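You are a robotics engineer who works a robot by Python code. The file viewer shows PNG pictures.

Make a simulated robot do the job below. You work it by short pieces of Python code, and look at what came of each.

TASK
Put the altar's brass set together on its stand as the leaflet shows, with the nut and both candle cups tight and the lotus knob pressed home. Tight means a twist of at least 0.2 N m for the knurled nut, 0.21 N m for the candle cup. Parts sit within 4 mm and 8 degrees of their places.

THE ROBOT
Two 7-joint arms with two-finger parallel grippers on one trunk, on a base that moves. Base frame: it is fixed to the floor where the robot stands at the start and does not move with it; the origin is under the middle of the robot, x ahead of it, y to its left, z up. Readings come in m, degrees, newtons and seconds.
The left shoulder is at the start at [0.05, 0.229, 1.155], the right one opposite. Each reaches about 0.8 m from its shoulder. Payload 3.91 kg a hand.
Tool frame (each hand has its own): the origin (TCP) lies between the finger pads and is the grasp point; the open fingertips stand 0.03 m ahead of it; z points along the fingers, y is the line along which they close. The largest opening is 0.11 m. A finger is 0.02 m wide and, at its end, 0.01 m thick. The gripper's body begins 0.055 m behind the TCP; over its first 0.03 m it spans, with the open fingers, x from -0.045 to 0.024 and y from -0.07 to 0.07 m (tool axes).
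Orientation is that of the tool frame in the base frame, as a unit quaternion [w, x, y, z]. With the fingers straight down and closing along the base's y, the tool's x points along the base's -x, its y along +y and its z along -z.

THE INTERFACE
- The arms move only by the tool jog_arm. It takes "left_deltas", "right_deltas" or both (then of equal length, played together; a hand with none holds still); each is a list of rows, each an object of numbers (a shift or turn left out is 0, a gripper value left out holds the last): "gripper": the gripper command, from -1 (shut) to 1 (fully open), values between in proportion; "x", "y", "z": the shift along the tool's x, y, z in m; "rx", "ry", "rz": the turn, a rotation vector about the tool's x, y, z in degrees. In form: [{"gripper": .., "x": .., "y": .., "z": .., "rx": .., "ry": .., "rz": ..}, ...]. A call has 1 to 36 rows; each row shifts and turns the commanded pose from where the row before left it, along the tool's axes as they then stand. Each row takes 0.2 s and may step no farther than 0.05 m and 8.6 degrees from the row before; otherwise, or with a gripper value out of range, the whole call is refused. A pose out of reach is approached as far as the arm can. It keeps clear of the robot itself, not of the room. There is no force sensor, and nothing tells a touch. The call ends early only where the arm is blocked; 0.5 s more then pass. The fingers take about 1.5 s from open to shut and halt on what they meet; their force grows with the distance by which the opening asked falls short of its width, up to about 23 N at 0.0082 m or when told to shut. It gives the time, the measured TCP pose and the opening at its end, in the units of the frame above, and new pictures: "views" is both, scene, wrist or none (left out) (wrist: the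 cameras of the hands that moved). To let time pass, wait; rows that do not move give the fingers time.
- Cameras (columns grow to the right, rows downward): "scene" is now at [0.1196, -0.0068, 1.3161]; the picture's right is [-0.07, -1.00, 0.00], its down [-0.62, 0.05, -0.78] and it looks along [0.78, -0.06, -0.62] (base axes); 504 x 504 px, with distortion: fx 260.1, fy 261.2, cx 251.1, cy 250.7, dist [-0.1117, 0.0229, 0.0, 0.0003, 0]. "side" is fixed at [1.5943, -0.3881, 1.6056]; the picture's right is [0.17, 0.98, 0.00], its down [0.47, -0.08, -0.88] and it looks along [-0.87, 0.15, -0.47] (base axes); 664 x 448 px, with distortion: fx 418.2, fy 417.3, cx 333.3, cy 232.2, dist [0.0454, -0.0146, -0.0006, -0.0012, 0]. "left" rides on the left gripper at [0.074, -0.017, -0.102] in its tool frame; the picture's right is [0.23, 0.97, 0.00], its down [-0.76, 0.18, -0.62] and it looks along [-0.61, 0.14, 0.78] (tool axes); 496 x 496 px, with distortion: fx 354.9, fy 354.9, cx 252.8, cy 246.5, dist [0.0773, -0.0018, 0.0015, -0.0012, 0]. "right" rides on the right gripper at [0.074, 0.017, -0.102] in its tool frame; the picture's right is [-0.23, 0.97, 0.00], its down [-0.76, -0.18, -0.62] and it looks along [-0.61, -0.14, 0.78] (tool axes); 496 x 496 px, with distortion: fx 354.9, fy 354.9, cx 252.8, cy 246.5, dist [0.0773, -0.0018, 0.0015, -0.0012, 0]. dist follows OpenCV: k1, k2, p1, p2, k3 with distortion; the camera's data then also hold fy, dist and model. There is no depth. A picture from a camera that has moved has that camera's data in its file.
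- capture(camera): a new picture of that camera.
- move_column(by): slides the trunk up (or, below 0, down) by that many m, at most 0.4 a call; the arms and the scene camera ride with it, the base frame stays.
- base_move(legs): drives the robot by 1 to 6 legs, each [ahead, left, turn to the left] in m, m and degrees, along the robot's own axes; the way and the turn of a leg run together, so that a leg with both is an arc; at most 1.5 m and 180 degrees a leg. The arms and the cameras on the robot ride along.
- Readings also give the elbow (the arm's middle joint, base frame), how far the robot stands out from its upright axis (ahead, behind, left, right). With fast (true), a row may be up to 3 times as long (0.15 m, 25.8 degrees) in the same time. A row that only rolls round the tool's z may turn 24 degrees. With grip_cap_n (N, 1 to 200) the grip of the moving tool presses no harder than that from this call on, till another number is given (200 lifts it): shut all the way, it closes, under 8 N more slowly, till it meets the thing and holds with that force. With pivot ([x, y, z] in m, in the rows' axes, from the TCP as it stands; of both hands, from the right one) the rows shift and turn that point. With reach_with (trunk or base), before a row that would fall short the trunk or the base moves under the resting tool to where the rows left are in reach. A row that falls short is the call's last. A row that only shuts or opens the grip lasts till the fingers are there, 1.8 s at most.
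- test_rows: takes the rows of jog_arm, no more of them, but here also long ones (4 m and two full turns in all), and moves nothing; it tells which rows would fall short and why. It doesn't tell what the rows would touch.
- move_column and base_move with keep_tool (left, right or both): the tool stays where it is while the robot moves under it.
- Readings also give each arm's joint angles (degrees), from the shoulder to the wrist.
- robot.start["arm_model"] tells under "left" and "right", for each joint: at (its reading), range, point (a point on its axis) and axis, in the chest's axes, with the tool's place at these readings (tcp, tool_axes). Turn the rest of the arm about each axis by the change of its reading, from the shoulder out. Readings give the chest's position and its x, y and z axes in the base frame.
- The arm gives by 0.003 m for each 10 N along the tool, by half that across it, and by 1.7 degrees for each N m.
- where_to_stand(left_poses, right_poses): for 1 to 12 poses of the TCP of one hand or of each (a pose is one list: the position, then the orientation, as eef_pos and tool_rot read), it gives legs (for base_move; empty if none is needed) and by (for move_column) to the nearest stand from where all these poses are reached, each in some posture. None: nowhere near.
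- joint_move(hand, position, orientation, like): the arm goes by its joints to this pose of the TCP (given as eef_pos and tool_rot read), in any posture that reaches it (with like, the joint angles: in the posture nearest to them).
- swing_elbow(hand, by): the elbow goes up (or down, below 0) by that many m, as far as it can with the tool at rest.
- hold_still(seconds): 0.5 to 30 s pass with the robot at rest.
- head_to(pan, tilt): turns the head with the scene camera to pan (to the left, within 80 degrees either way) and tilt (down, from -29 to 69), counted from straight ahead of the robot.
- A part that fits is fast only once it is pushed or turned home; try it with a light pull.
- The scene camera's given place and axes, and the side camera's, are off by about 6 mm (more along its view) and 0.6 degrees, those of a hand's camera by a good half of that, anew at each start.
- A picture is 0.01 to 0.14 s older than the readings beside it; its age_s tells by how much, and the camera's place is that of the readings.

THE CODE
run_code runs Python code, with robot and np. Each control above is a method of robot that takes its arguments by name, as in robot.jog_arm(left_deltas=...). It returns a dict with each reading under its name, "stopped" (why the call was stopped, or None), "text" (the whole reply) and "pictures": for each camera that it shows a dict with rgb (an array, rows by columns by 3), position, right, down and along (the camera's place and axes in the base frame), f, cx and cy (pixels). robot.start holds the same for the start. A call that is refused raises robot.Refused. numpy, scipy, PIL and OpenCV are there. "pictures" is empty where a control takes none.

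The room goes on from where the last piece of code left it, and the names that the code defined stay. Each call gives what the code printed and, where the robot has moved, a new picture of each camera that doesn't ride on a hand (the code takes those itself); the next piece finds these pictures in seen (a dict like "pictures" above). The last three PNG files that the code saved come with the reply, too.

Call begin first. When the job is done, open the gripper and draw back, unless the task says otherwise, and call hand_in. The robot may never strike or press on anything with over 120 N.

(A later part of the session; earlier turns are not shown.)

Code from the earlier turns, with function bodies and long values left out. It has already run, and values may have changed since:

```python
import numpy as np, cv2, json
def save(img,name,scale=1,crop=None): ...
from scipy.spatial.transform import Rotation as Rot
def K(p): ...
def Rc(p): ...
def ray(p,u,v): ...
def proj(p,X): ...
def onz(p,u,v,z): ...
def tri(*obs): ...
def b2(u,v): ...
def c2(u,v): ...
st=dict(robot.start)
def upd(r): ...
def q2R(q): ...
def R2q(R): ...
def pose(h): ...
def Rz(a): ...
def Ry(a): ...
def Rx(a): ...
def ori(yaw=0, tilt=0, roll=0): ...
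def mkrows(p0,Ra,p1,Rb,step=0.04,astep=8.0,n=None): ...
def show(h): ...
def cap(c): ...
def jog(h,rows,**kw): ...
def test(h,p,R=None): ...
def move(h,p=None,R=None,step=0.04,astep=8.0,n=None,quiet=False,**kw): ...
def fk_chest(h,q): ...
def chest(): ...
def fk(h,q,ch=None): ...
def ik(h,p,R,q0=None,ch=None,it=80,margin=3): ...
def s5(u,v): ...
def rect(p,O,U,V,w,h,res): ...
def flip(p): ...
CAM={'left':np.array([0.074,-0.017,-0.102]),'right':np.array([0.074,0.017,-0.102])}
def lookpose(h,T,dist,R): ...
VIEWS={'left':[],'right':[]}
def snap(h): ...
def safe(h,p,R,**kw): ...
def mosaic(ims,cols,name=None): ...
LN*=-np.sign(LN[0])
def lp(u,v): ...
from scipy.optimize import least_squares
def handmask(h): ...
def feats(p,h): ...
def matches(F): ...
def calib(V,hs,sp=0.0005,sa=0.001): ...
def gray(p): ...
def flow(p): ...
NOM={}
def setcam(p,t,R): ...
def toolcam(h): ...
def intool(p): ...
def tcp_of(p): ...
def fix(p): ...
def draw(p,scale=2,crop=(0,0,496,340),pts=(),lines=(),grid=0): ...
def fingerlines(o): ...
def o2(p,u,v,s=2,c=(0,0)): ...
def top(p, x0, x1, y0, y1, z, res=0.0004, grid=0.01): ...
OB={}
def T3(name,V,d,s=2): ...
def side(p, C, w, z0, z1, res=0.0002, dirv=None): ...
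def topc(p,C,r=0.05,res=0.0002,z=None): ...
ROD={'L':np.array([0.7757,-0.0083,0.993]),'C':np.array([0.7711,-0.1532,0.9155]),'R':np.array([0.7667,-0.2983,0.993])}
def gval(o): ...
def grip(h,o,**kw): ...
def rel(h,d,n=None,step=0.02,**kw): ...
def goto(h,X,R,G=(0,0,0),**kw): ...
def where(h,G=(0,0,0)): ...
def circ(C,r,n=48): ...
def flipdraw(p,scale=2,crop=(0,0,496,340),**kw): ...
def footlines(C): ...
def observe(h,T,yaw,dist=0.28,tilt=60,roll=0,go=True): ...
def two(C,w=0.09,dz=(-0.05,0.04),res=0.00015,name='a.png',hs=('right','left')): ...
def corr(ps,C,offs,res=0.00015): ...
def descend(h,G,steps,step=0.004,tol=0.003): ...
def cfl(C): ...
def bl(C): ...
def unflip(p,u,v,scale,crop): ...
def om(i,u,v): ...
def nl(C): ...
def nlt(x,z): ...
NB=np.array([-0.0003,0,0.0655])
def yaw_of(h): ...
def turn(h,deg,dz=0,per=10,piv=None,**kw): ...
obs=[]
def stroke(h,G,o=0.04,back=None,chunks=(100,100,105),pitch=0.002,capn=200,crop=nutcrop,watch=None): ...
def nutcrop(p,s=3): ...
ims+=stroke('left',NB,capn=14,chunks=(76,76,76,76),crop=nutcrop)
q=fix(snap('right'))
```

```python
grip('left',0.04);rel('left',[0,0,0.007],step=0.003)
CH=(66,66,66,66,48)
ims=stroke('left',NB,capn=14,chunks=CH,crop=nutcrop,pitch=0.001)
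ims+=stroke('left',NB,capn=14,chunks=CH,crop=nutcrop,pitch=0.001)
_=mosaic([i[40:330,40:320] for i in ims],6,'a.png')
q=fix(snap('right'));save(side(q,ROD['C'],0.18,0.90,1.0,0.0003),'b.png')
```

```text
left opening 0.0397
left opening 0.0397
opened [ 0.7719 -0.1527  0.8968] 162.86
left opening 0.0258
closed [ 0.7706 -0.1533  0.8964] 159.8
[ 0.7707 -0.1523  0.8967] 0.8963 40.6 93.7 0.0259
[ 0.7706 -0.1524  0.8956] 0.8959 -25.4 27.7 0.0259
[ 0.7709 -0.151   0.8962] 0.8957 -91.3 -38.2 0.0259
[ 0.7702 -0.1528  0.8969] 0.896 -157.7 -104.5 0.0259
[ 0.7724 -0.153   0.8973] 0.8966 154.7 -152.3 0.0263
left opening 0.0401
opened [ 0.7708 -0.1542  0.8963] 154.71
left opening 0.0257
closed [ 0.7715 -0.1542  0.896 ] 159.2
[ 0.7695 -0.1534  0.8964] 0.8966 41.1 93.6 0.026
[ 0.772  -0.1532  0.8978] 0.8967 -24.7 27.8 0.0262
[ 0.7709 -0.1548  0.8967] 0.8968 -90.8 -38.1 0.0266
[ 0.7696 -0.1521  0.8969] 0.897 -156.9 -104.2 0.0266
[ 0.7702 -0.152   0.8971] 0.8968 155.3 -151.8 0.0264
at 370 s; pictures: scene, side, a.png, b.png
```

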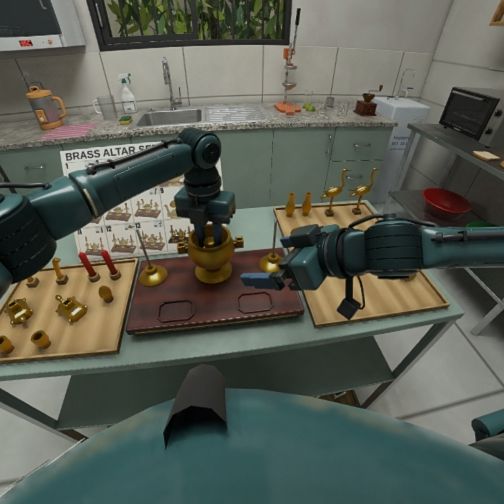

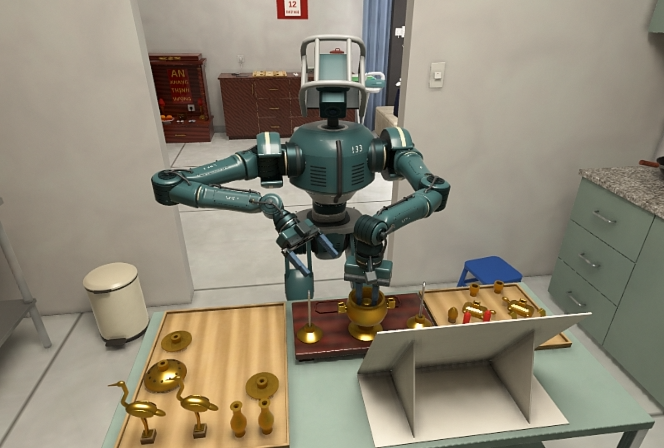

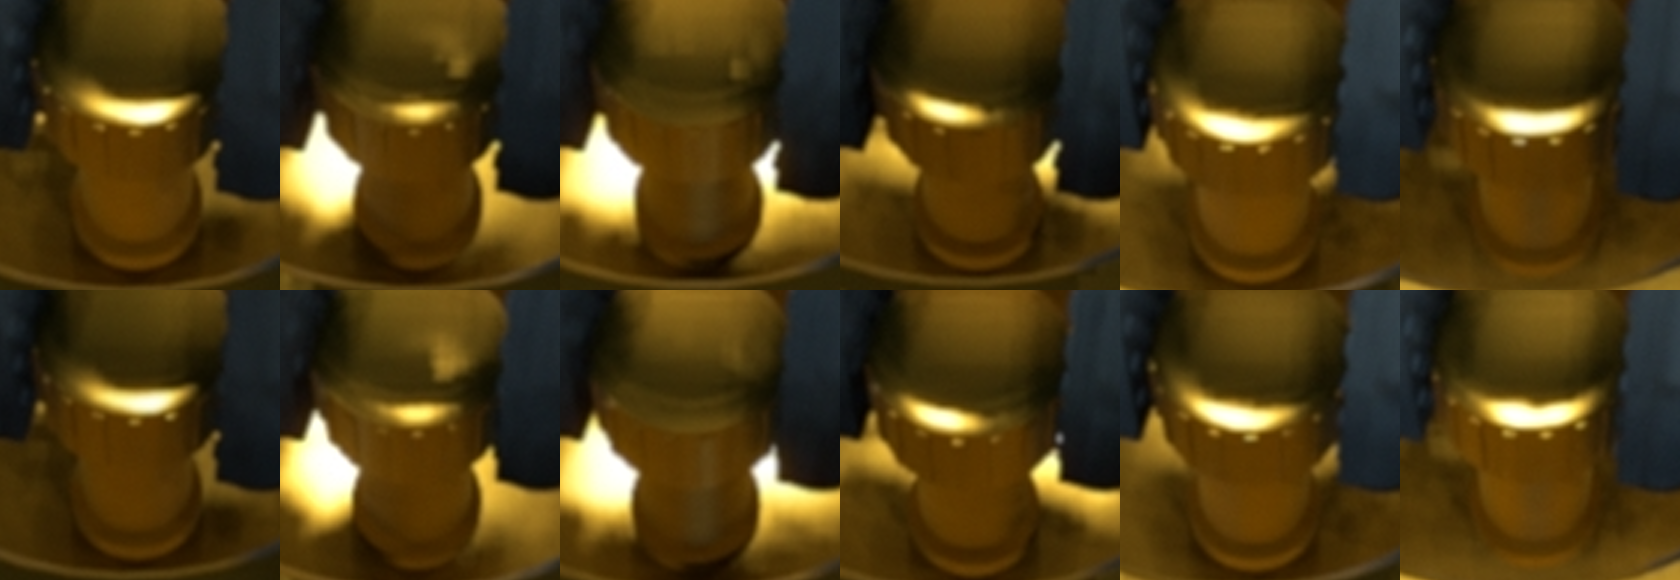

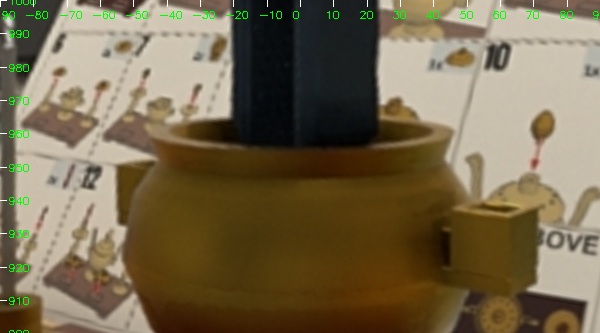

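```python
def camyaw(a,b): return np.degrees(Rot.from_matrix(Rc(b)@Rc(a).T).as_rotvec())
def flowtwist(a,b,zplane=0.853,mask=None):
    # small motion of the camera between two pictures, from features taken to lie near the table top
    m=np.zeros((496,496),np.uint8);m[:275]=255;m[70:,130:380]=0
    if mask is not None:m=mask
    p0=cv2.goodFeaturesToTrack(gray(a),200,0.02,6,mask=m);p1,s,e=cv2.calcOpticalFlowPyrLK(gray(a),gray(b),p0,None)
    p0=p0[s[:,0]>0,0];p1=p1[s[:,0]>0,0];a=fix(a)
    X=np.array([onz(a,u,v,zplane) for u,v in p0])
    def f(x): return (proj(setcam(a,a['position']+x[:3],Rot.from_rotvec(x[3:]).as_matrix()@Rc(a)),X)-p1).ravel()
    s=least_squares(f,np.zeros(6),loss='cauchy',f_scale=0.2,x_scale=1e-3)
    return np.degrees(s.x[3:]).round(2),(s.x[:3]*1e3).round(2),len(X)
def springback(h,capn,deg,o=0.04):
    grip(h,0,grip_cap_n=capn);a0=snap(h)
    turn(h,deg,0,per=3);a=snap(h);ja=st[h+'_joint angles'][6];ya=yaw_of(h)
    grip(h,o);b=snap(h)
    print('cap',capn,'spring-back: camera',camyaw(a,b).round(2),'J7',round(st[h+'_joint angles'][6]-ja,2),'tcp',round(yaw_of(h)-ya,2),'flow',flowtwist(a,b))
    return a0,a,b
grip('left',0.04)
turn('left',-(st['left_joint angles'][6]*-1+0),0,per=20) ;print(yaw_of('left'),st['left_joint angles'][6])
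r1=springback('left',14,29)
r2=springback('left',20,29)
_=mosaic([nutcrop(p) for p in r1+r2],6,'a.png');save(r2[2],'b.png',1.3,(0,0,496,330))
```

```text
left opening 0.0401
-52.97642606774105 -0.4
left opening 0.0261
left opening 0.0398
cap 14 spring-back: camera [ 0.  -0.  -0.4] J7 -0.5 tcp -0.41 flow (array([-0.53,  0.03, -0.44]), array([ 1.55,  2.28, -0.15]), 84)
left opening 0.0257
left opening 0.0399
cap 20 spring-back: camera [ 0.03 -0.04  0.03] J7 -0.1 tcp 0.0 flow (array([-0.28,  0.41, -0.22]), array([ 3.81,  0.66, -2.22]), 58)
at 382 s; pictures: scene, side, b.png
```

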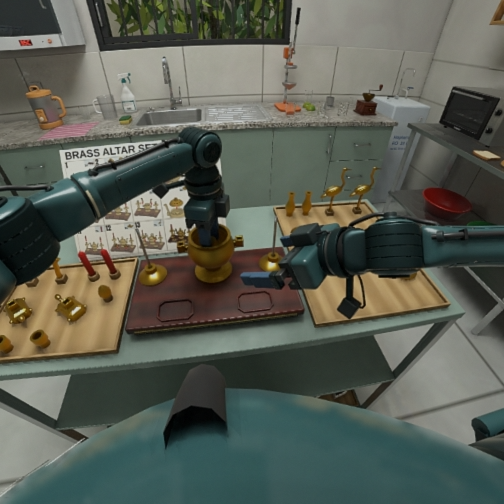

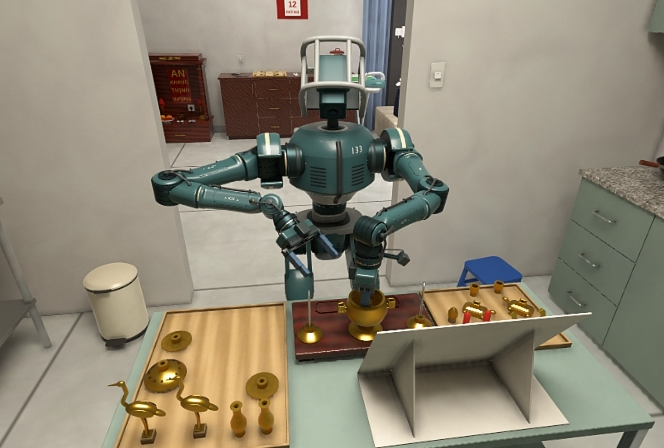

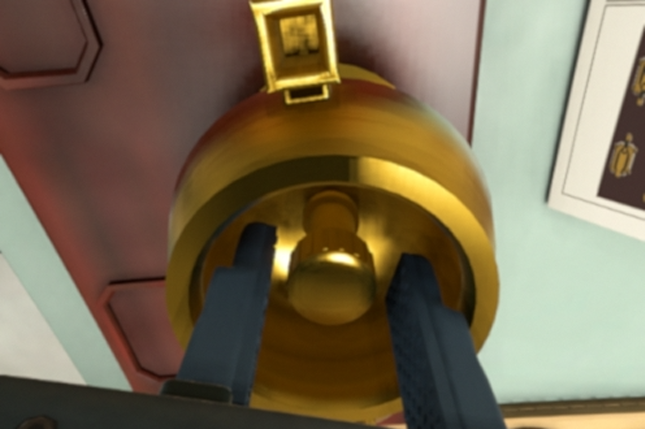

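```python
def ribview(p,C,z,r=0.02,res=0.0001):
    p=fix(p);a=top(p,C[0]-r,C[0]+r+1e-9,C[1]-r,C[1]+r+1e-9,z,res,0)
    return np.clip(255*(a/255.)**0.7,0,255).astype(np.uint8)
_=mosaic([ribview(p,ROD['C'],0.949) for p in r1+r2],3,'a.png')
```

```text
at 382 s; pictures: a.png
```

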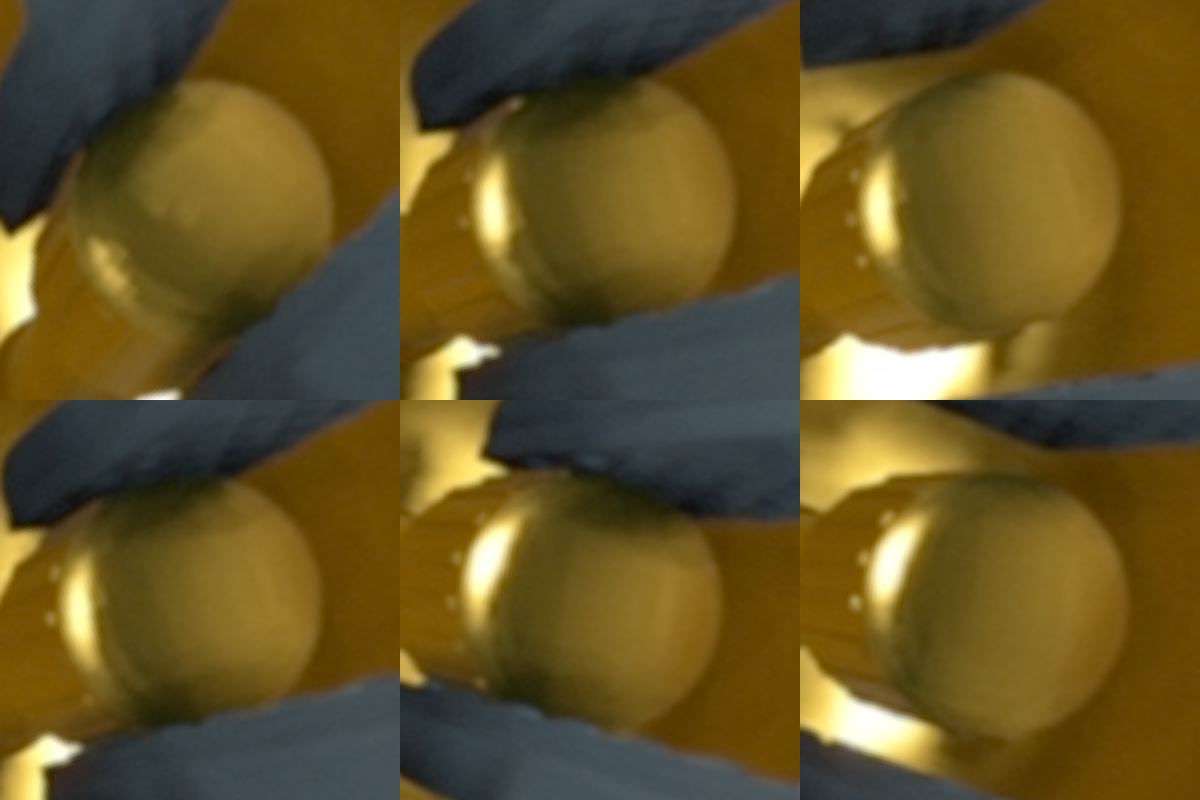

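```python
def recentre(h,G,C,dz=0):
    w=where(h,G);d=np.array([C[0]-w[0],C[1]-w[1],dz]);rel(h,d);print('recentred by',d*1e3)
def windtest(h,capn,n,d,crop,o=0.04):
    b0=snap(h);grip(h,0,grip_cap_n=capn);a0=snap(h);ims=[crop(a0)];lag=[];y0=yaw_of(h);j0=st[h+'_joint angles'][6];lt=[]
    for k in range(n):
        turn(h,d,0,per=2.5);a=snap(h);ims.append(crop(a));lag.append(round(camyaw(b0,a)[2]+d*(k+1),2));lt.append(round((yaw_of(h)-y0+d*(k+1)+180)%360-180,2))
    grip(h,o);b=snap(h)
    print('lag by camera',lag,'by tcp',lt,'after opening',round(camyaw(b0,b)[2]+d*n,2),'flow',flowtwist(a,b))
    return ims
recentre('left',NB,ROD['C'])
def ribcrop(p): return np.clip(255*(flipdraw(p,4,(215,170,295,225))/255.)**0.7,0,255).astype(np.uint8)
ims=windtest('left',200,11,5,ribcrop)
_=mosaic(ims,3,'a.png')
```

```text
recentred by [-0.2169  1.7712  0.    ]
left opening 0.0256
left opening 0.0402
lag by camera [np.float64(0.95), np.float64(1.1), np.float64(1.01), np.float64(0.78), np.float64(0.91), np.float64(0.63), np.float64(0.44), np.float64(0.48), np.float64(0.21), np.float64(0.7), np.float64(1.07)] by tcp [np.float64(0.87), np.float64(0.94), np.float64(1.02), np.float64(0.74), np.float64(0.87), np.float64(0.61), np.float64(0.43), np.float64(0.42), np.float64(0.25), np.float64(0.8), np.float64(1.05)] after opening 0.18 flow (array([-0.07, -0.  , -0.92]), array([-0.55,  0.91, -0.27]), 40)
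at 391 s; pictures: scene, side, a.png
```

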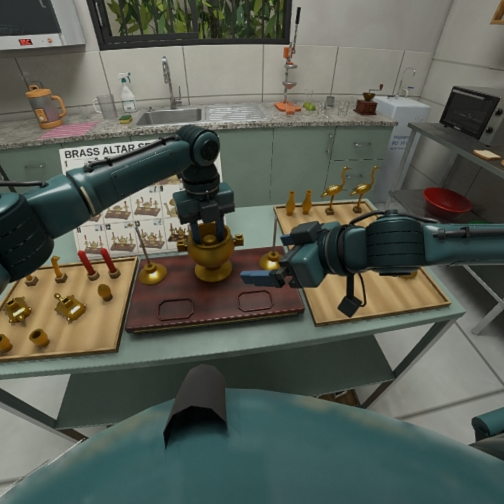

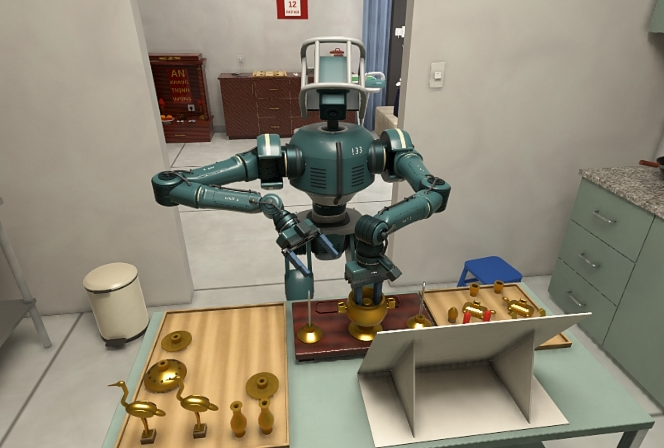

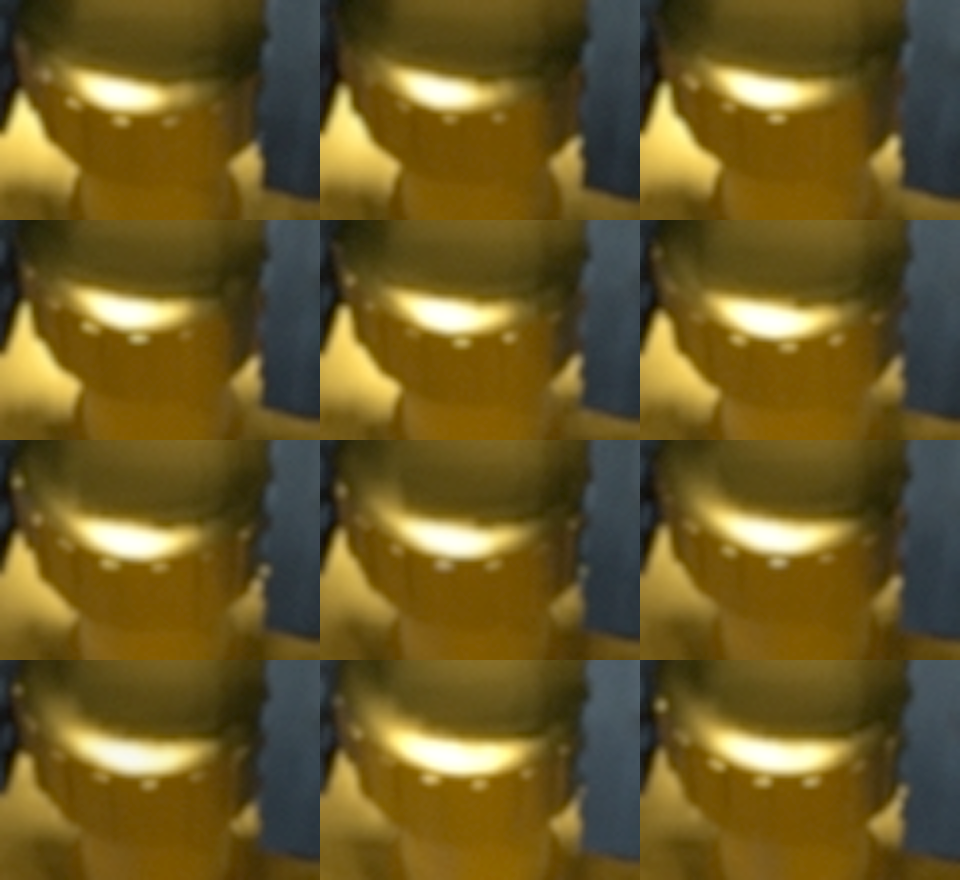

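```python
rel('left',[0,0,0.10],step=0.02)
grip('left',0.11,grip_cap_n=200)
print(yaw_of('left'),st['left_joint angles'])
turn('left',-(st['left_joint angles'][6]*-1-40),0,per=20);print(yaw_of('left'))
move('left',[0.765,-0.14,1.10],ori(-90,0),quiet=True)
p=fix(snap('left'));save(top(p,0.71,0.83,-0.25,-0.06,0.942,0.00025),'a.png')
move('left',[0.66,0.15,1.10],ori(-40,20),quiet=True)
move('right',[0.60,-0.42,1.06],ori(50,30),quiet=True)
safe('right',[0.56,-0.52,1.02],ori(95,0))
p=fix(snap('right'));pb=p
save(flipdraw(p,2,(0,0,496,330),lines=[np.array([[x,-0.6,z],[x,0.3,z]]) for x,z in[(0.5,0.0),(0.58,0.0)]]),'b.png');print(p['position'],st['stands out'])
```

```text
left opening 0.1101
-166.21890335612213 [97.2, 1.4, -81.7, 52.7, 90.7, -101.0, -114.4]
-91.94461064686931
left at [0.6576 0.1455 1.1009] err mm [-2.4 -4.5  0.9] deg [-0.  -0.3  0.4] open 0.1101 J [90.1, 69.2, -66.0, 110.5, 97.6, -92.3, 3.2]
right at [ 0.5987 -0.4166  1.0638] err mm [-1.3  3.4  3.8] deg [-0.   0.   0.4] open 0.1096 J [106.0, 83.5, -90.9, 127.7, 103.5, -70.9, -5.3]
[ 0.5488 -0.6013  1.1213] [0.5, 0.295, 0.579, 0.597]
at 401 s; pictures: scene, side, a.png, b.png
```

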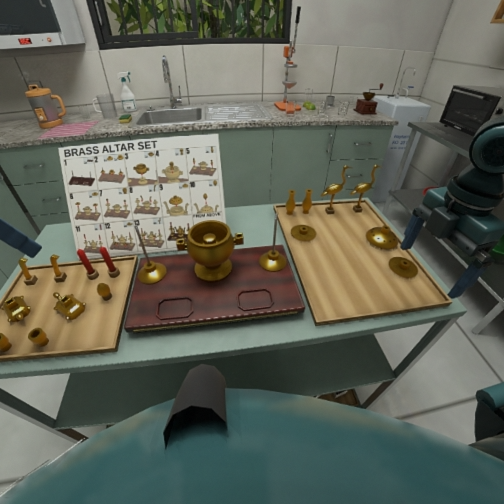

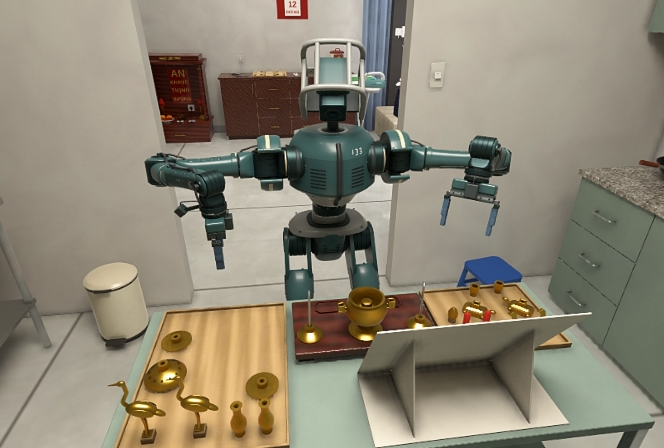

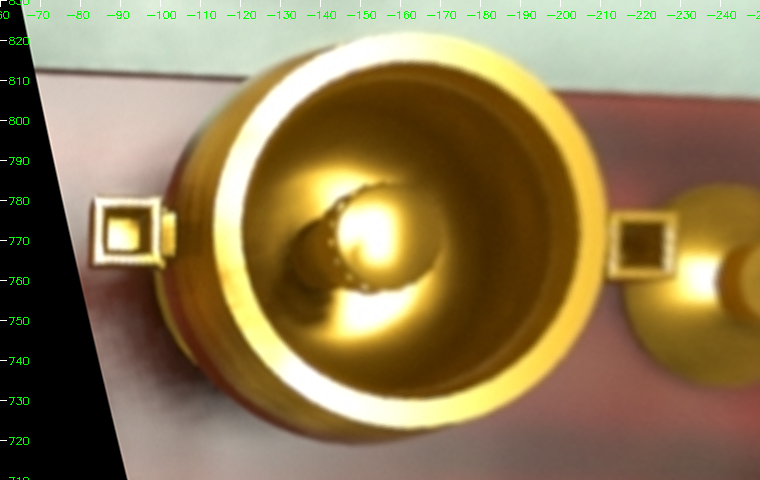

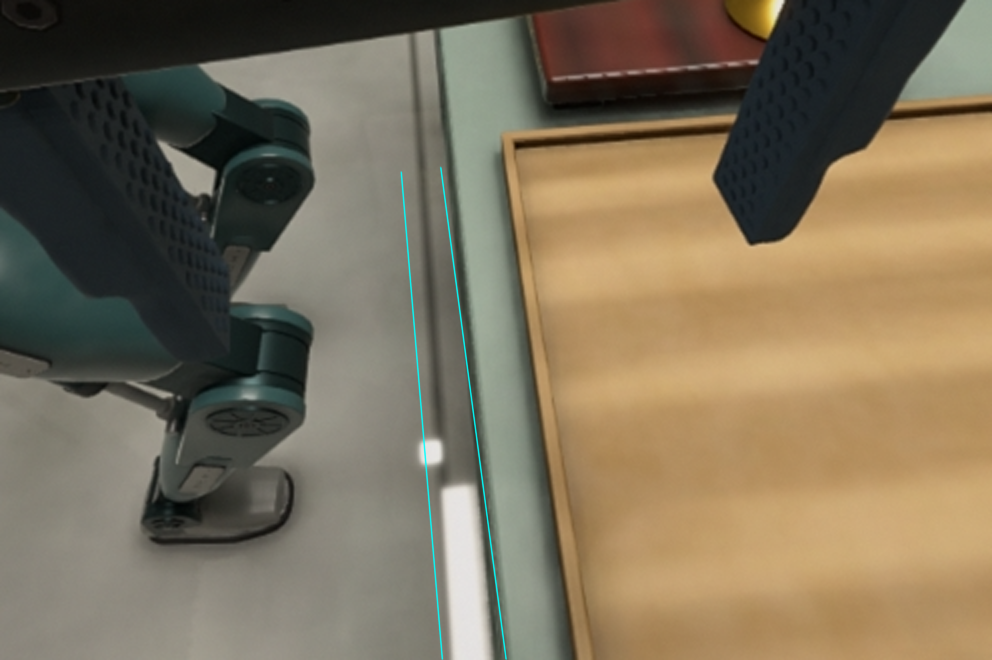

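```python
print(onz(*unflip(pb,313,345,2,(0,0,496,330)),0.45),onz(*unflip(pb,478,480,2,(0,0,496,330)),0.82))
move('right',[0.64,-0.42,1.08],ori(0,20),quiet=True)
r=upd(robot.base_move(legs=[[0.04,-0.06,0]]));print(st['robot x, y, heading'],st['chest position'])
SM=np.array([0.997,-0.446,0.89]);V=[]
for yaw,tilt,d in[(-45,25,0.27),(0,25,0.25),(40,25,0.29)]:
    R=ori(yaw,tilt);q=lookpose('right',SM,d,R);print(q)
    if safe('right',q,R): V.append(fix(snap('right')))
_=mosaic([top(p,0.965,1.03,-0.50,-0.39,0.909,0.0002) for p in V],3,'a.png')
_=mosaic([side(V[1],np.array([0.997,-0.446]),0.11,0.82,0.925,0.0002)],1,'b.png')
```

```text
[ 0.4175 -0.2707  0.45  ] [ 0.5555 -0.5201  0.82  ]
[0.2521, -0.2105, -0.3] [0.2552, -0.2093, 1.155]
[ 0.9354 -0.3713  1.0007]
[ 0.9159 -0.4386  0.988 ]
[ 0.9042 -0.5092  1.0134]
at 411 s; pictures: scene, side, a.png, b.png
```

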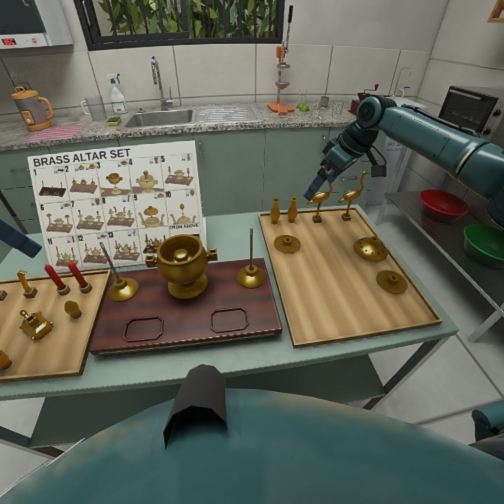

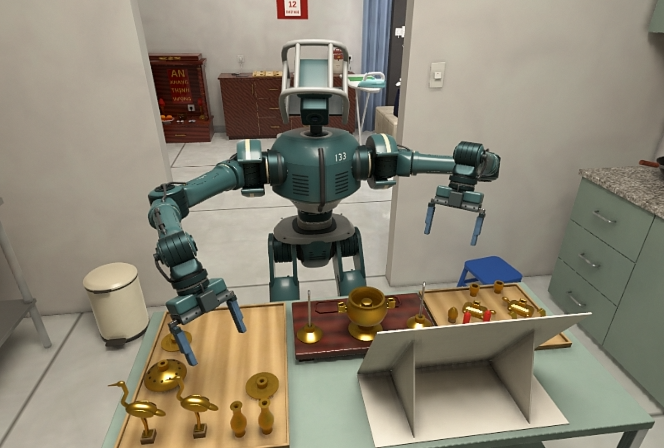

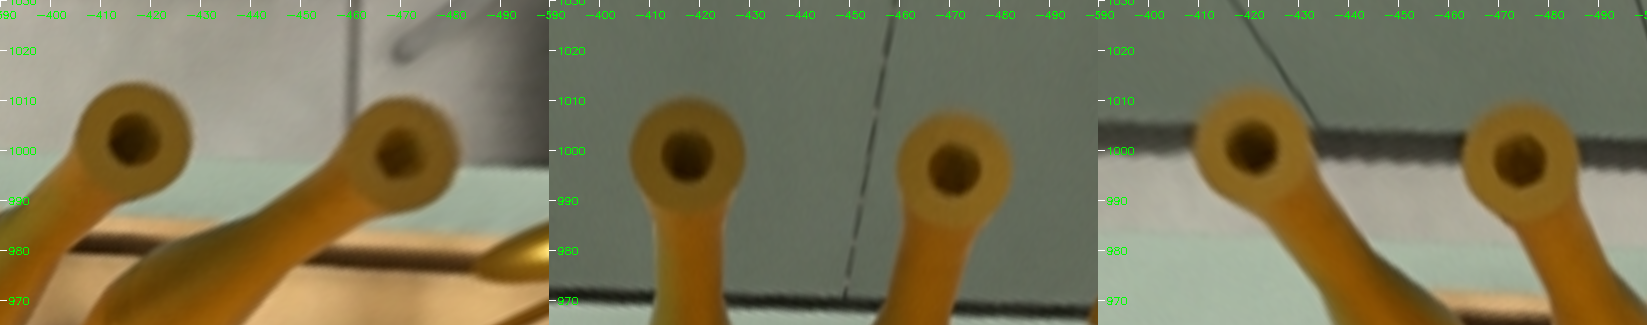

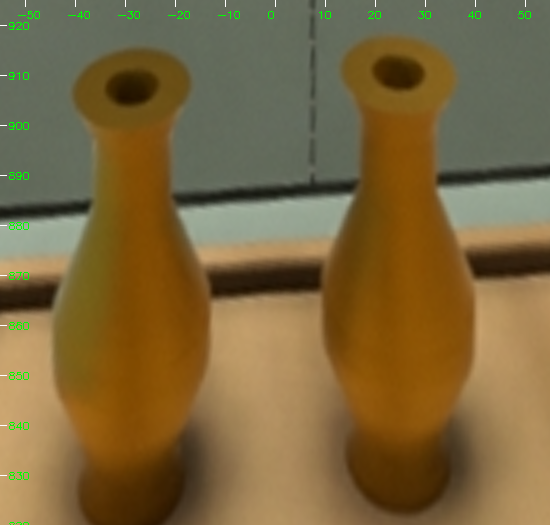

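```python
def ot(p,u,v,x1,y1,z,res): return (p,*proj(p,[x1-v*res,y1-u*res,z]))
for n,uv in dict(stemB=[(134,140),(688-549,155),(1252-1098,147)],stemA=[(402,154),(955-549,169),(1521-1098,160)]).items():
    X,e=tri(*[ot(p,*q,1.03,-0.39,0.909,0.0002) for p,q in zip(V,uv)]);OB[n]=X;print(n,X,e)
def cyl(C,r,z0,z1):
    zs=np.linspace(z0,z1,max(2,int((z1-z0)/0.006)+1));n=max(6,int(2*np.pi*r/0.007))
    return np.vstack([circ([C[0],C[1],z],r,n) for z in zs]+[circ([C[0],C[1],z1],r*f,n) for f in(0.1,0.5)])
def boxpts(lo,hi,d=0.008):
    g=[np.linspace(a,b,max(2,int((b-a)/d)+1)) for a,b in zip(lo,hi)];return np.array(np.meshgrid(*g)).reshape(3,-1).T
OBST={}
OBST['leaflet']=np.array([lp(u,v)+0.0025*LN for u in np.arange(0,0.425,0.01) for v in np.arange(0,0.305,0.01)])
for k in'LR':OBST['rod'+k]=np.vstack([cyl(ROD[k],0.003,0.85,0.995),cyl(ROD[k],0.034,0.853,0.86),cyl(ROD[k],0.013,0.86,0.883)])
def sock(s): return np.array([0.7711,-0.1532,0.942])+s*0.0645*np.array([np.sin(np.radians(1.75)),np.cos(np.radians(1.75)),0])
OBST['bowl']=np.vstack([cyl(ROD['C'],0.047,0.853,0.958),cyl(ROD['C'],0.053,0.91,0.935)]+[cyl(sock(s),0.011,0.92,0.943) for s in(1,-1)])
for n,c in[('crane1',(0.987,-0.553)),('crane2',(0.982,-0.652))]:
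    OBST[n]=np.vstack([cyl(c,0.013,0.83,0.9),boxpts([c[0]-0.02,c[1]-0.04,0.895],[c[0]+0.02,c[1]+0.05,0.935]),boxpts([c[0]-0.015,c[1]-0.06,0.935],[c[0]+0.01,c[1]-0.012,0.995])])
for n in('stemA','stemB'):OBST[n]=cyl(OB[n],0.015,0.83,0.909)
for n in('panA','panB'):OBST[n]=np.vstack([cyl(OB[n],0.037,0.83,0.834),cyl(OB[n],0.012,0.83,0.846)])
OBST['lid']=np.vstack([cyl(OB['lid'],0.045,0.83,0.846),cyl(OB['lid'],0.03,0.83,0.858),cyl(OB['lid'],0.011,0.83,0.873)])
OBST['stand']=boxpts([0.63,-0.335,0.85],[0.83,0.035,0.855],0.01)
OBST['table']=boxpts([0.56,-0.72,0.829],[1.06,0.42,0.8291],0.012)
for n in('cup1','cup2'):OBST[n]=cyl(OB[n],0.014,0.83,0.861)
for n in('tur1','tur2'):OBST[n]=np.vstack([cyl(OB[n],0.04,0.83,0.85),cyl(OB[n],0.012,0.83,0.863)])
for n in('wick1','wick2'):OBST[n]=cyl(OB[n],0.009,0.83,0.92)
def handboxes(h,o):
    c=CAM[h];B={'body':([-0.047,-0.072,-0.125],[0.026,0.072,-0.055]),'wrist':([-0.05,-0.05,-0.235],[0.05,0.05,-0.125])}
    for s in(1,-1):
        B['tip%d'%s]=([-0.01,min(s*o/2,s*(o/2+.01)),0.002],[0.01,max(s*o/2,s*(o/2+.01)),0.03])
        B['fin%d'%s]=([-0.012,min(s*o/2,s*(o/2+.015)),-0.055],[0.012,max(s*o/2,s*(o/2+.015)),0.002])
    return B
def clearance(h,p,R,o=None,skip=()):
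    o=st[h+'_opening'] if o is None else o;best=(9,'','');t,Rk=NOM[h];cc=t-0.012*Rk[:,2]
    for n,X in OBST.items():
        if n in skip:continue
        Y=(X-p)@R;Y=Y[np.linalg.norm(Y,axis=1)<0.32]
        if not len(Y):continue
        for k,(lo,hi) in handboxes(h,o).items():
            d=np.linalg.norm(np.maximum(0,np.maximum(lo-Y,Y-hi)),axis=1).min()
            if d<best[0]:best=(d,n,k)
        d=np.linalg.norm(np.maximum(0,np.abs((Y-cc)@Rk)-[0.023,0.023,0.014]),axis=1).min()
        if d<best[0]:best=(d,n,'camera')
    return best
def pathclear(h,p,R,skip=(),o=None):
    p0,Ra=pose(h);rv=Rot.from_matrix(Ra.T@R).as_rotvec();n=int(max(2,np.linalg.norm(p-p0)/0.012,np.linalg.norm(rv)/0.08))
    return min(clearance(h,p0+(p-p0)*f,Ra@Rot.from_rotvec(rv*f).as_matrix(),o,skip) for f in np.linspace(0,1,n+1)[1:])
def safe(h,p,R,skip=(),margin=0.004,**kw):
    p=np.array(p,float);t=test(h,p,R)['text']
    if 'every row' not in t: raise RuntimeError('out of reach %s %s'%(p,t[:330]))
    c=pathclear(h,p,R,skip)
    if c[0]<margin: raise RuntimeError('too near %s %s'%(p,c))
    if c[0]<0.015: print('clearance',round(c[0]*1e3,1),c[1:])
    move(h,p,R,quiet=True,**kw);return True
print(clearance('right',*pose('right')))
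```

```text
stemB [ 1.0035 -0.4183  0.9065] [0.0006, 0.0008, 0.0002]
stemA [ 1.001  -0.4729  0.9064] [0.0006, 0.0008, 0.0002]
(np.float64(0.021480859246104808), 'crane1', 'tip-1')
at 411 s; pictures: none, as the robot has not moved
```

```python
OB['stemB']=np.array([1.0025,-0.418,0.9075]);OB['stemA']=np.array([1.000,-0.4725,0.9075])
GS=np.array([0,0,0.016]);R=ori(0,45)
safe('right',[0.87,-0.44,1.03],ori(10,35))
grip('right',0.044)
X=OB['stemB']*[1,1,0]+[0,0,0.861]
goto('right',X+[-0.06,0,0.06],R,GS)
goto('right',X+[-0.025,0,0.012],R,GS,step=0.02,skip=('stemB',))
def stl(C):return [circ(C,0.0112),circ(C-[0,0,0.047],0.015),circ(C-[0,0,0.079],0.0103)]
p=fix(snap('right'));print(where('right',GS),X)
save(flipdraw(p,2.5,(100,20,420,310),lines=stl(OB['stemB'])+stl(OB['stemA'])),'a.png')
```

```text
right opening 0.0445
right at [ 0.931  -0.4188  0.9291] err mm [-0.2 -0.8 -3.2] deg [-0.   0.2  0.4] open 0.0445 J [81.8, 35.5, -93.6, 77.5, 47.5, -50.7, 58.8]
clearance 9.0 ('stemA', 'tip-1')
[ 0.9767 -0.4167  0.8739] [ 1.0025 -0.418   0.861 ]
at 416 s; pictures: scene, side, a.png
```

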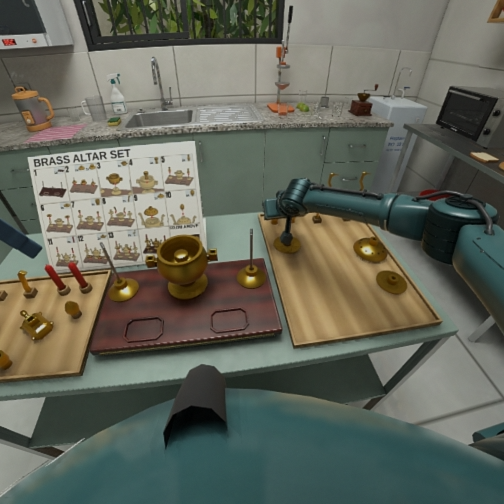

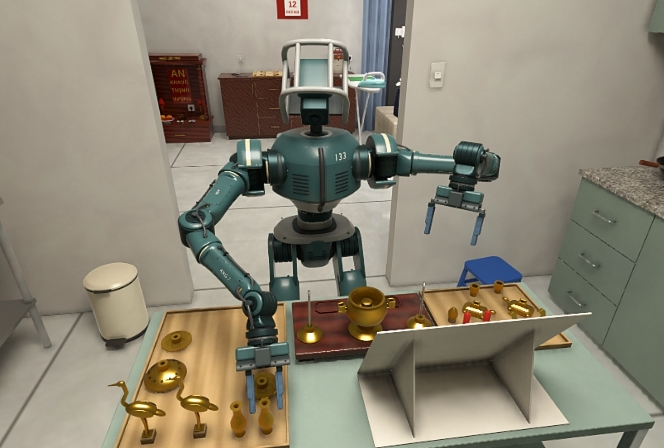

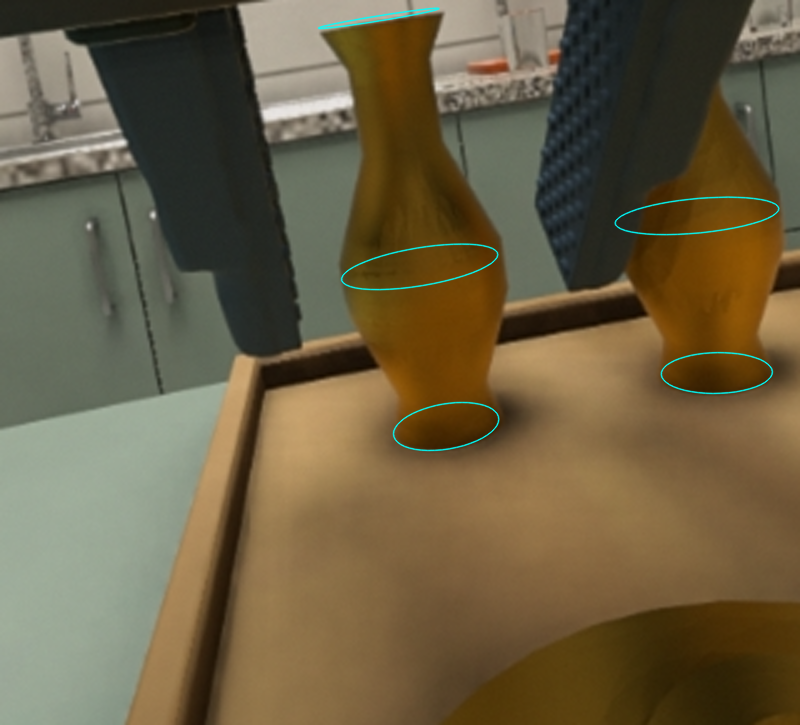

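```python
X[2]=0.8575
goto('right',X,R,GS,step=0.008,skip=('stemB',),margin=0.002)
grip('right',0,grip_cap_n=200)
p=fix(snap('right'));t,Rt=p['T']
HB=Rt.T@(OB['stemB']-[0,0,0.079]-t);print('bottom in tool',HB);HB[1]=0
a=flipdraw(p,2,(100,20,420,310),lines=stl(OB['stemB']))
del OBST['stemB']
rel('right',[0,0,0.03],step=0.01)
goto('right',[0.97,-0.42,0.95],R,HB,step=0.03)
goto('right',[0.86,-0.40,1.04],R,HB)
Rp=ori(20,45)
goto('right',[0.76,-0.15,1.04],ori(15,45),HB)
goto('right',ROD['L']+[0,0,0.035],Rp,HB)
goto('right',ROD['L']+[0,0,0.008],Rp,HB,step=0.015)
move('left',[0.68,0.16,1.06],ori(-60,45),quiet=True)
observe('left',ROD['L'],-70,0.29,60)
ps=two(ROD['L'],w=0.06,dz=(-0.035,0.095),res=0.00015);print(where('right',HB),st['right_opening'])
```

```text
clearance 3.6 ('stemA', 'fin-1')
right at [ 0.9946 -0.419   0.8693] err mm [ 3.4 -1.   0.5] deg [-0.  -0.4 -0.3] open 0.0445 J [75.9, 20.7, -93.4, 47.0, 53.5, -37.5, 46.6]
right opening 0.0316
bottom in tool [0.0229 0.0013 0.0342]
clearance 12.9 ('stemA', 'fin-1')
right at [ 0.7545 -0.1544  1.0787] err mm [ 2.2 -2.3 -1.6] deg [0.4 0.2 0.1] open 0.0314 J [99.4, 12.9, -89.3, 103.5, 55.7, -80.0, 79.4]
right at [ 0.7717 -0.0103  1.0436] err mm [ 2.7 -0.6  1.3] deg [ 0.1  0.1 -0. ] open 0.0314 J [94.5, -12.4, -91.8, 73.6, 52.4, -72.2, 73.3]
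obs tcp [0.7104 0.1416 1.0311] cam [0.6516 0.2536 1.018 ]
right picture right = [ 0.2189 -0.9757] centre col 200
left picture right = [-0.8987 -0.4386] centre col 600
[ 0.778  -0.0073  1.0048] 0.0314
at 428 s; pictures: scene, side, a.png
```

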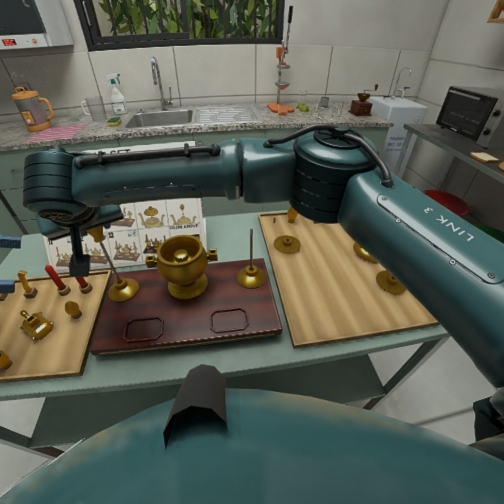

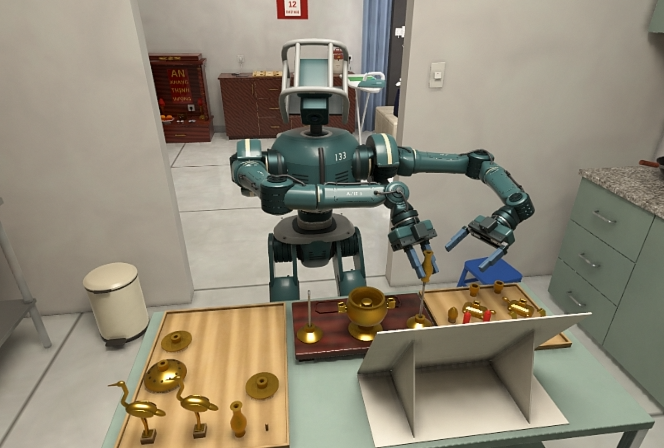

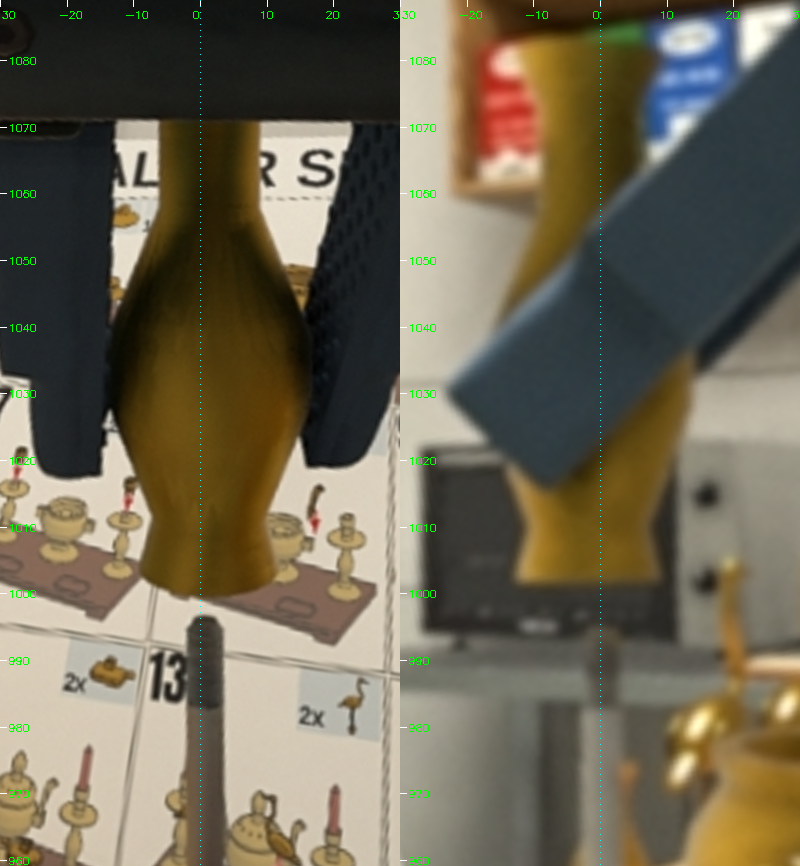

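```python
rel('right',corr(ps,ROD['L'],[4,-15])+[0,0,-0.004])
ps=two(ROD['L'],w=0.06,dz=(-0.025,0.025),res=0.00015);print(where('right',HB))
```

```text
correction mm [-2.5271  0.0479]
right picture right = [ 0.2171 -0.9761] centre col 200
left picture right = [-0.8994 -0.437 ] centre col 600
[ 0.7768 -0.0075  1.0018]
at 429 s; pictures: scene, side, a.png
```

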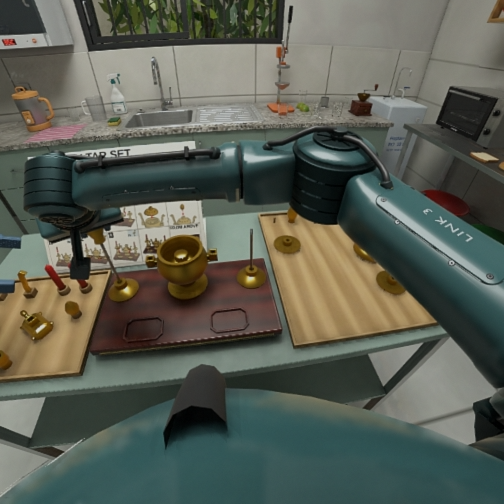

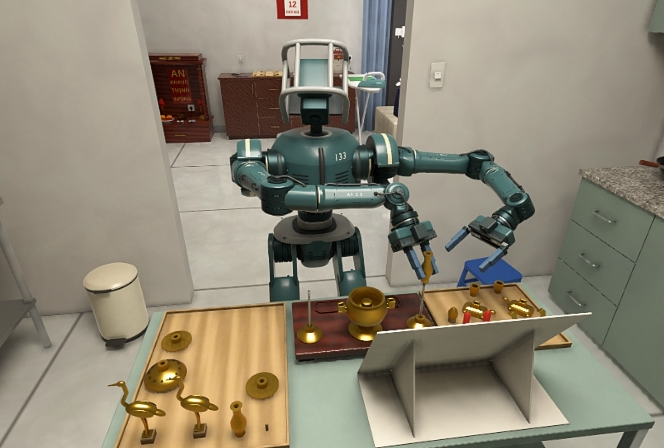

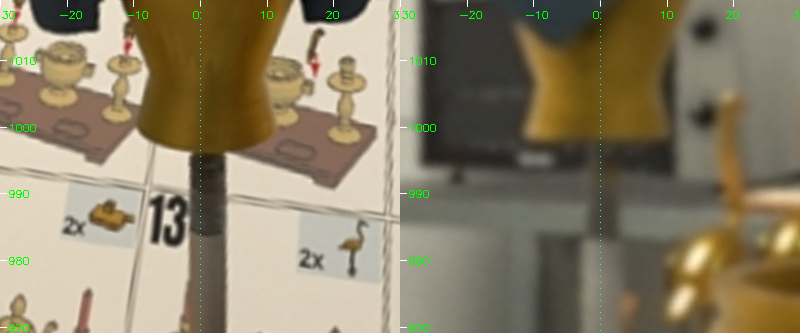

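```python
rel('right',corr(ps,ROD['L'],[0,-6]))
z=where('right',HB)[2]
ok=descend('right',HB,[0.008,0.008,0.015,0.03,0.03,z-0.091-0.886],step=0.005)
p=fix(snap('right'));q=fix(snap('left'))
save(np.hstack([side(p,ROD['L'],0.08,0.86,1.0,0.00025),side(q,ROD['L'],0.08,0.86,1.0,0.00025)]),'a.png')
```

```text
correction mm [-0.903  -0.2008]
down 8.0 [ 0.7741 -0.0077  0.9925] lag mm 0.5
down 16.0 [ 0.7764 -0.0063  0.9856] lag mm 1.7
down 31.0 [ 0.7764 -0.0072  0.9696] lag mm 0.7
down 61.0 [ 0.7762 -0.007   0.9395] lag mm 0.5
down 91.0 [ 0.7763 -0.0061  0.9099] lag mm 0.9
down 114.0 [ 0.7761 -0.008   0.8856] lag mm -0.4
at 437 s; pictures: scene, side, a.png
```

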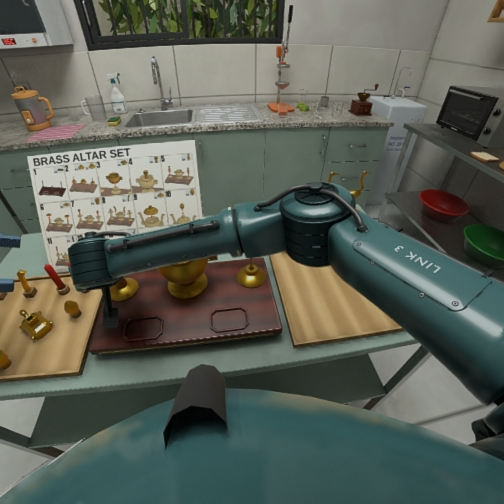

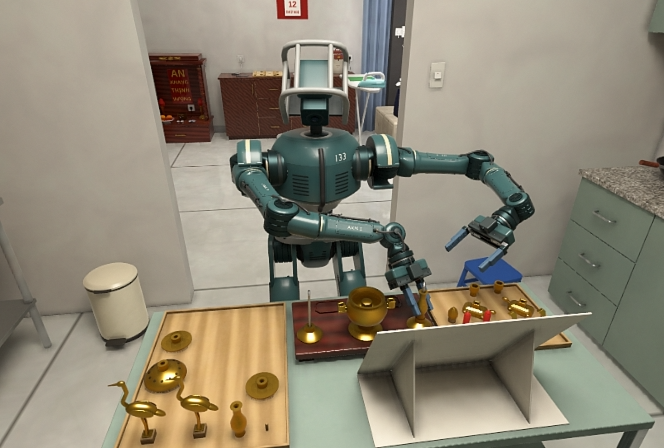

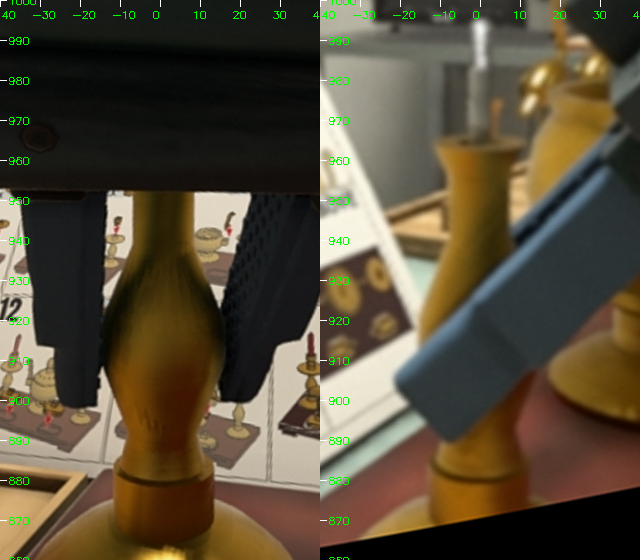

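```python
rel('right',[0,0,-0.0008])
grip('right',0.046)
jog('right',[{'z':-0.015}]*4)
OBST['rodL']=np.vstack([OBST['rodL'],cyl(ROD['L'],0.016,0.88,0.964)])
p,R=pose('right');safe('right',p+[0,0,0.10],R)
safe('right',[0.76,-0.25,1.09],ori(10,40))
R=ori(3,45);X=OB['stemA']*[1,1,0]+[0,0,0.8575]
goto('right',X+[-0.09,0.01,0.17],R,GS)
goto('right',X+[-0.06,0,0.06],R,GS)
goto('right',X+[-0.025,0,0.012],R,GS,step=0.02,skip=('stemA',))
p=fix(snap('right'));print(where('right',GS),X)
save(flipdraw(p,2,(100,20,420,310),lines=stl(OB['stemA'])),'a.png')
```

```text
right opening 0.0453
right at [ 0.7283 -0.0221  1.0681] err mm [ 0.8  3.6 -1.5] deg [-0.1 -0.   0.1] open 0.0453 J [96.2, -9.5, -88.2, 84.8, 52.3, -79.7, 78.0]
right at [ 0.7573 -0.2527  1.0883] err mm [-2.7 -2.7 -1.7] deg [-0.   0.2  0.4] open 0.0453 J [96.4, 27.9, -83.4, 111.0, 60.8, -84.9, 72.9]
clearance 9.2 ('crane1', 'tip-1')
right at [ 0.9251 -0.4691  0.9295] err mm [-3.6  4.   0.7] deg [-0.1  0.1 -0.3] open 0.0453 J [77.7, 42.7, -87.4, 78.8, 50.2, -47.6, 47.9]
Traceback (most recent call last):
  File "code63", line 11, in <module>
    goto('right',X+[-0.025,0,0.012],R,GS,step=0.02,skip=('stemA',))
    ~~~~^^^^^^^^^^^^^^^^^^^^^^^^^^^^^^^^^^^^^^^^^^^^^^^^^^^^^^^^^^^
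  File "code21", line 8, in goto
    return safe(h,np.array(X)-R@np.array(G),R,**kw)
  File "code58", line 50, in safe
    if c[0]<margin: raise RuntimeError('too near %s %s'%(p,c))
                    ^^^^^^^^^^^^^^^^^^^^^^^^^^^^^^^^^^^^^^^^^^
RuntimeError: too near [ 0.9637 -0.4731  0.8808] (np.float64(0.0), 'crane1', 'fin-1')
at 446 s; pictures: scene, side
```

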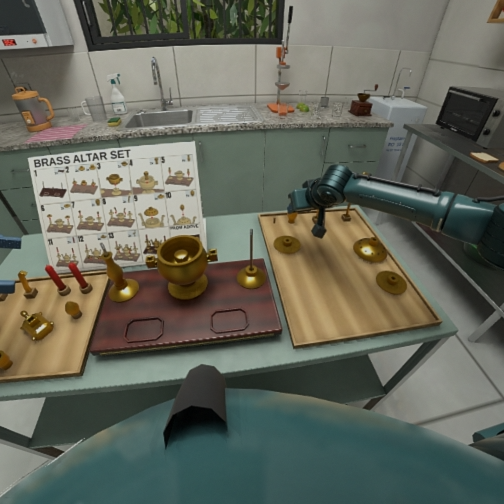

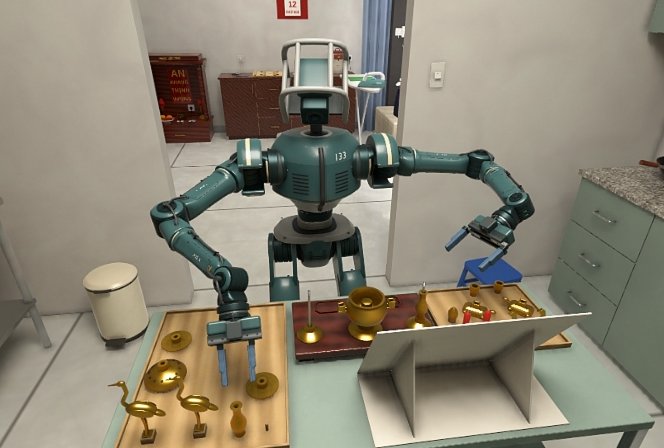

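```python
safe('right',[0.86,-0.50,0.96],ori(-20,52))
p=fix(snap('right'));CR1=p
safe('right',[0.87,-0.60,0.96],ori(0,52))
q=fix(snap('right'));CR2=q
_=mosaic([flipdraw(x,2,(0,0,496,330)) for x in(p,q)],1,'a.png')
```

```text
right at [ 0.8721 -0.6009  0.9578] err mm [ 2.1 -0.9 -2.2] deg [-0.1  0.4  0.2] open 0.0453 J [78.9, 65.3, -89.5, 91.3, 50.4, -37.0, 45.5]
at 448 s; pictures: scene, side, a.png
```

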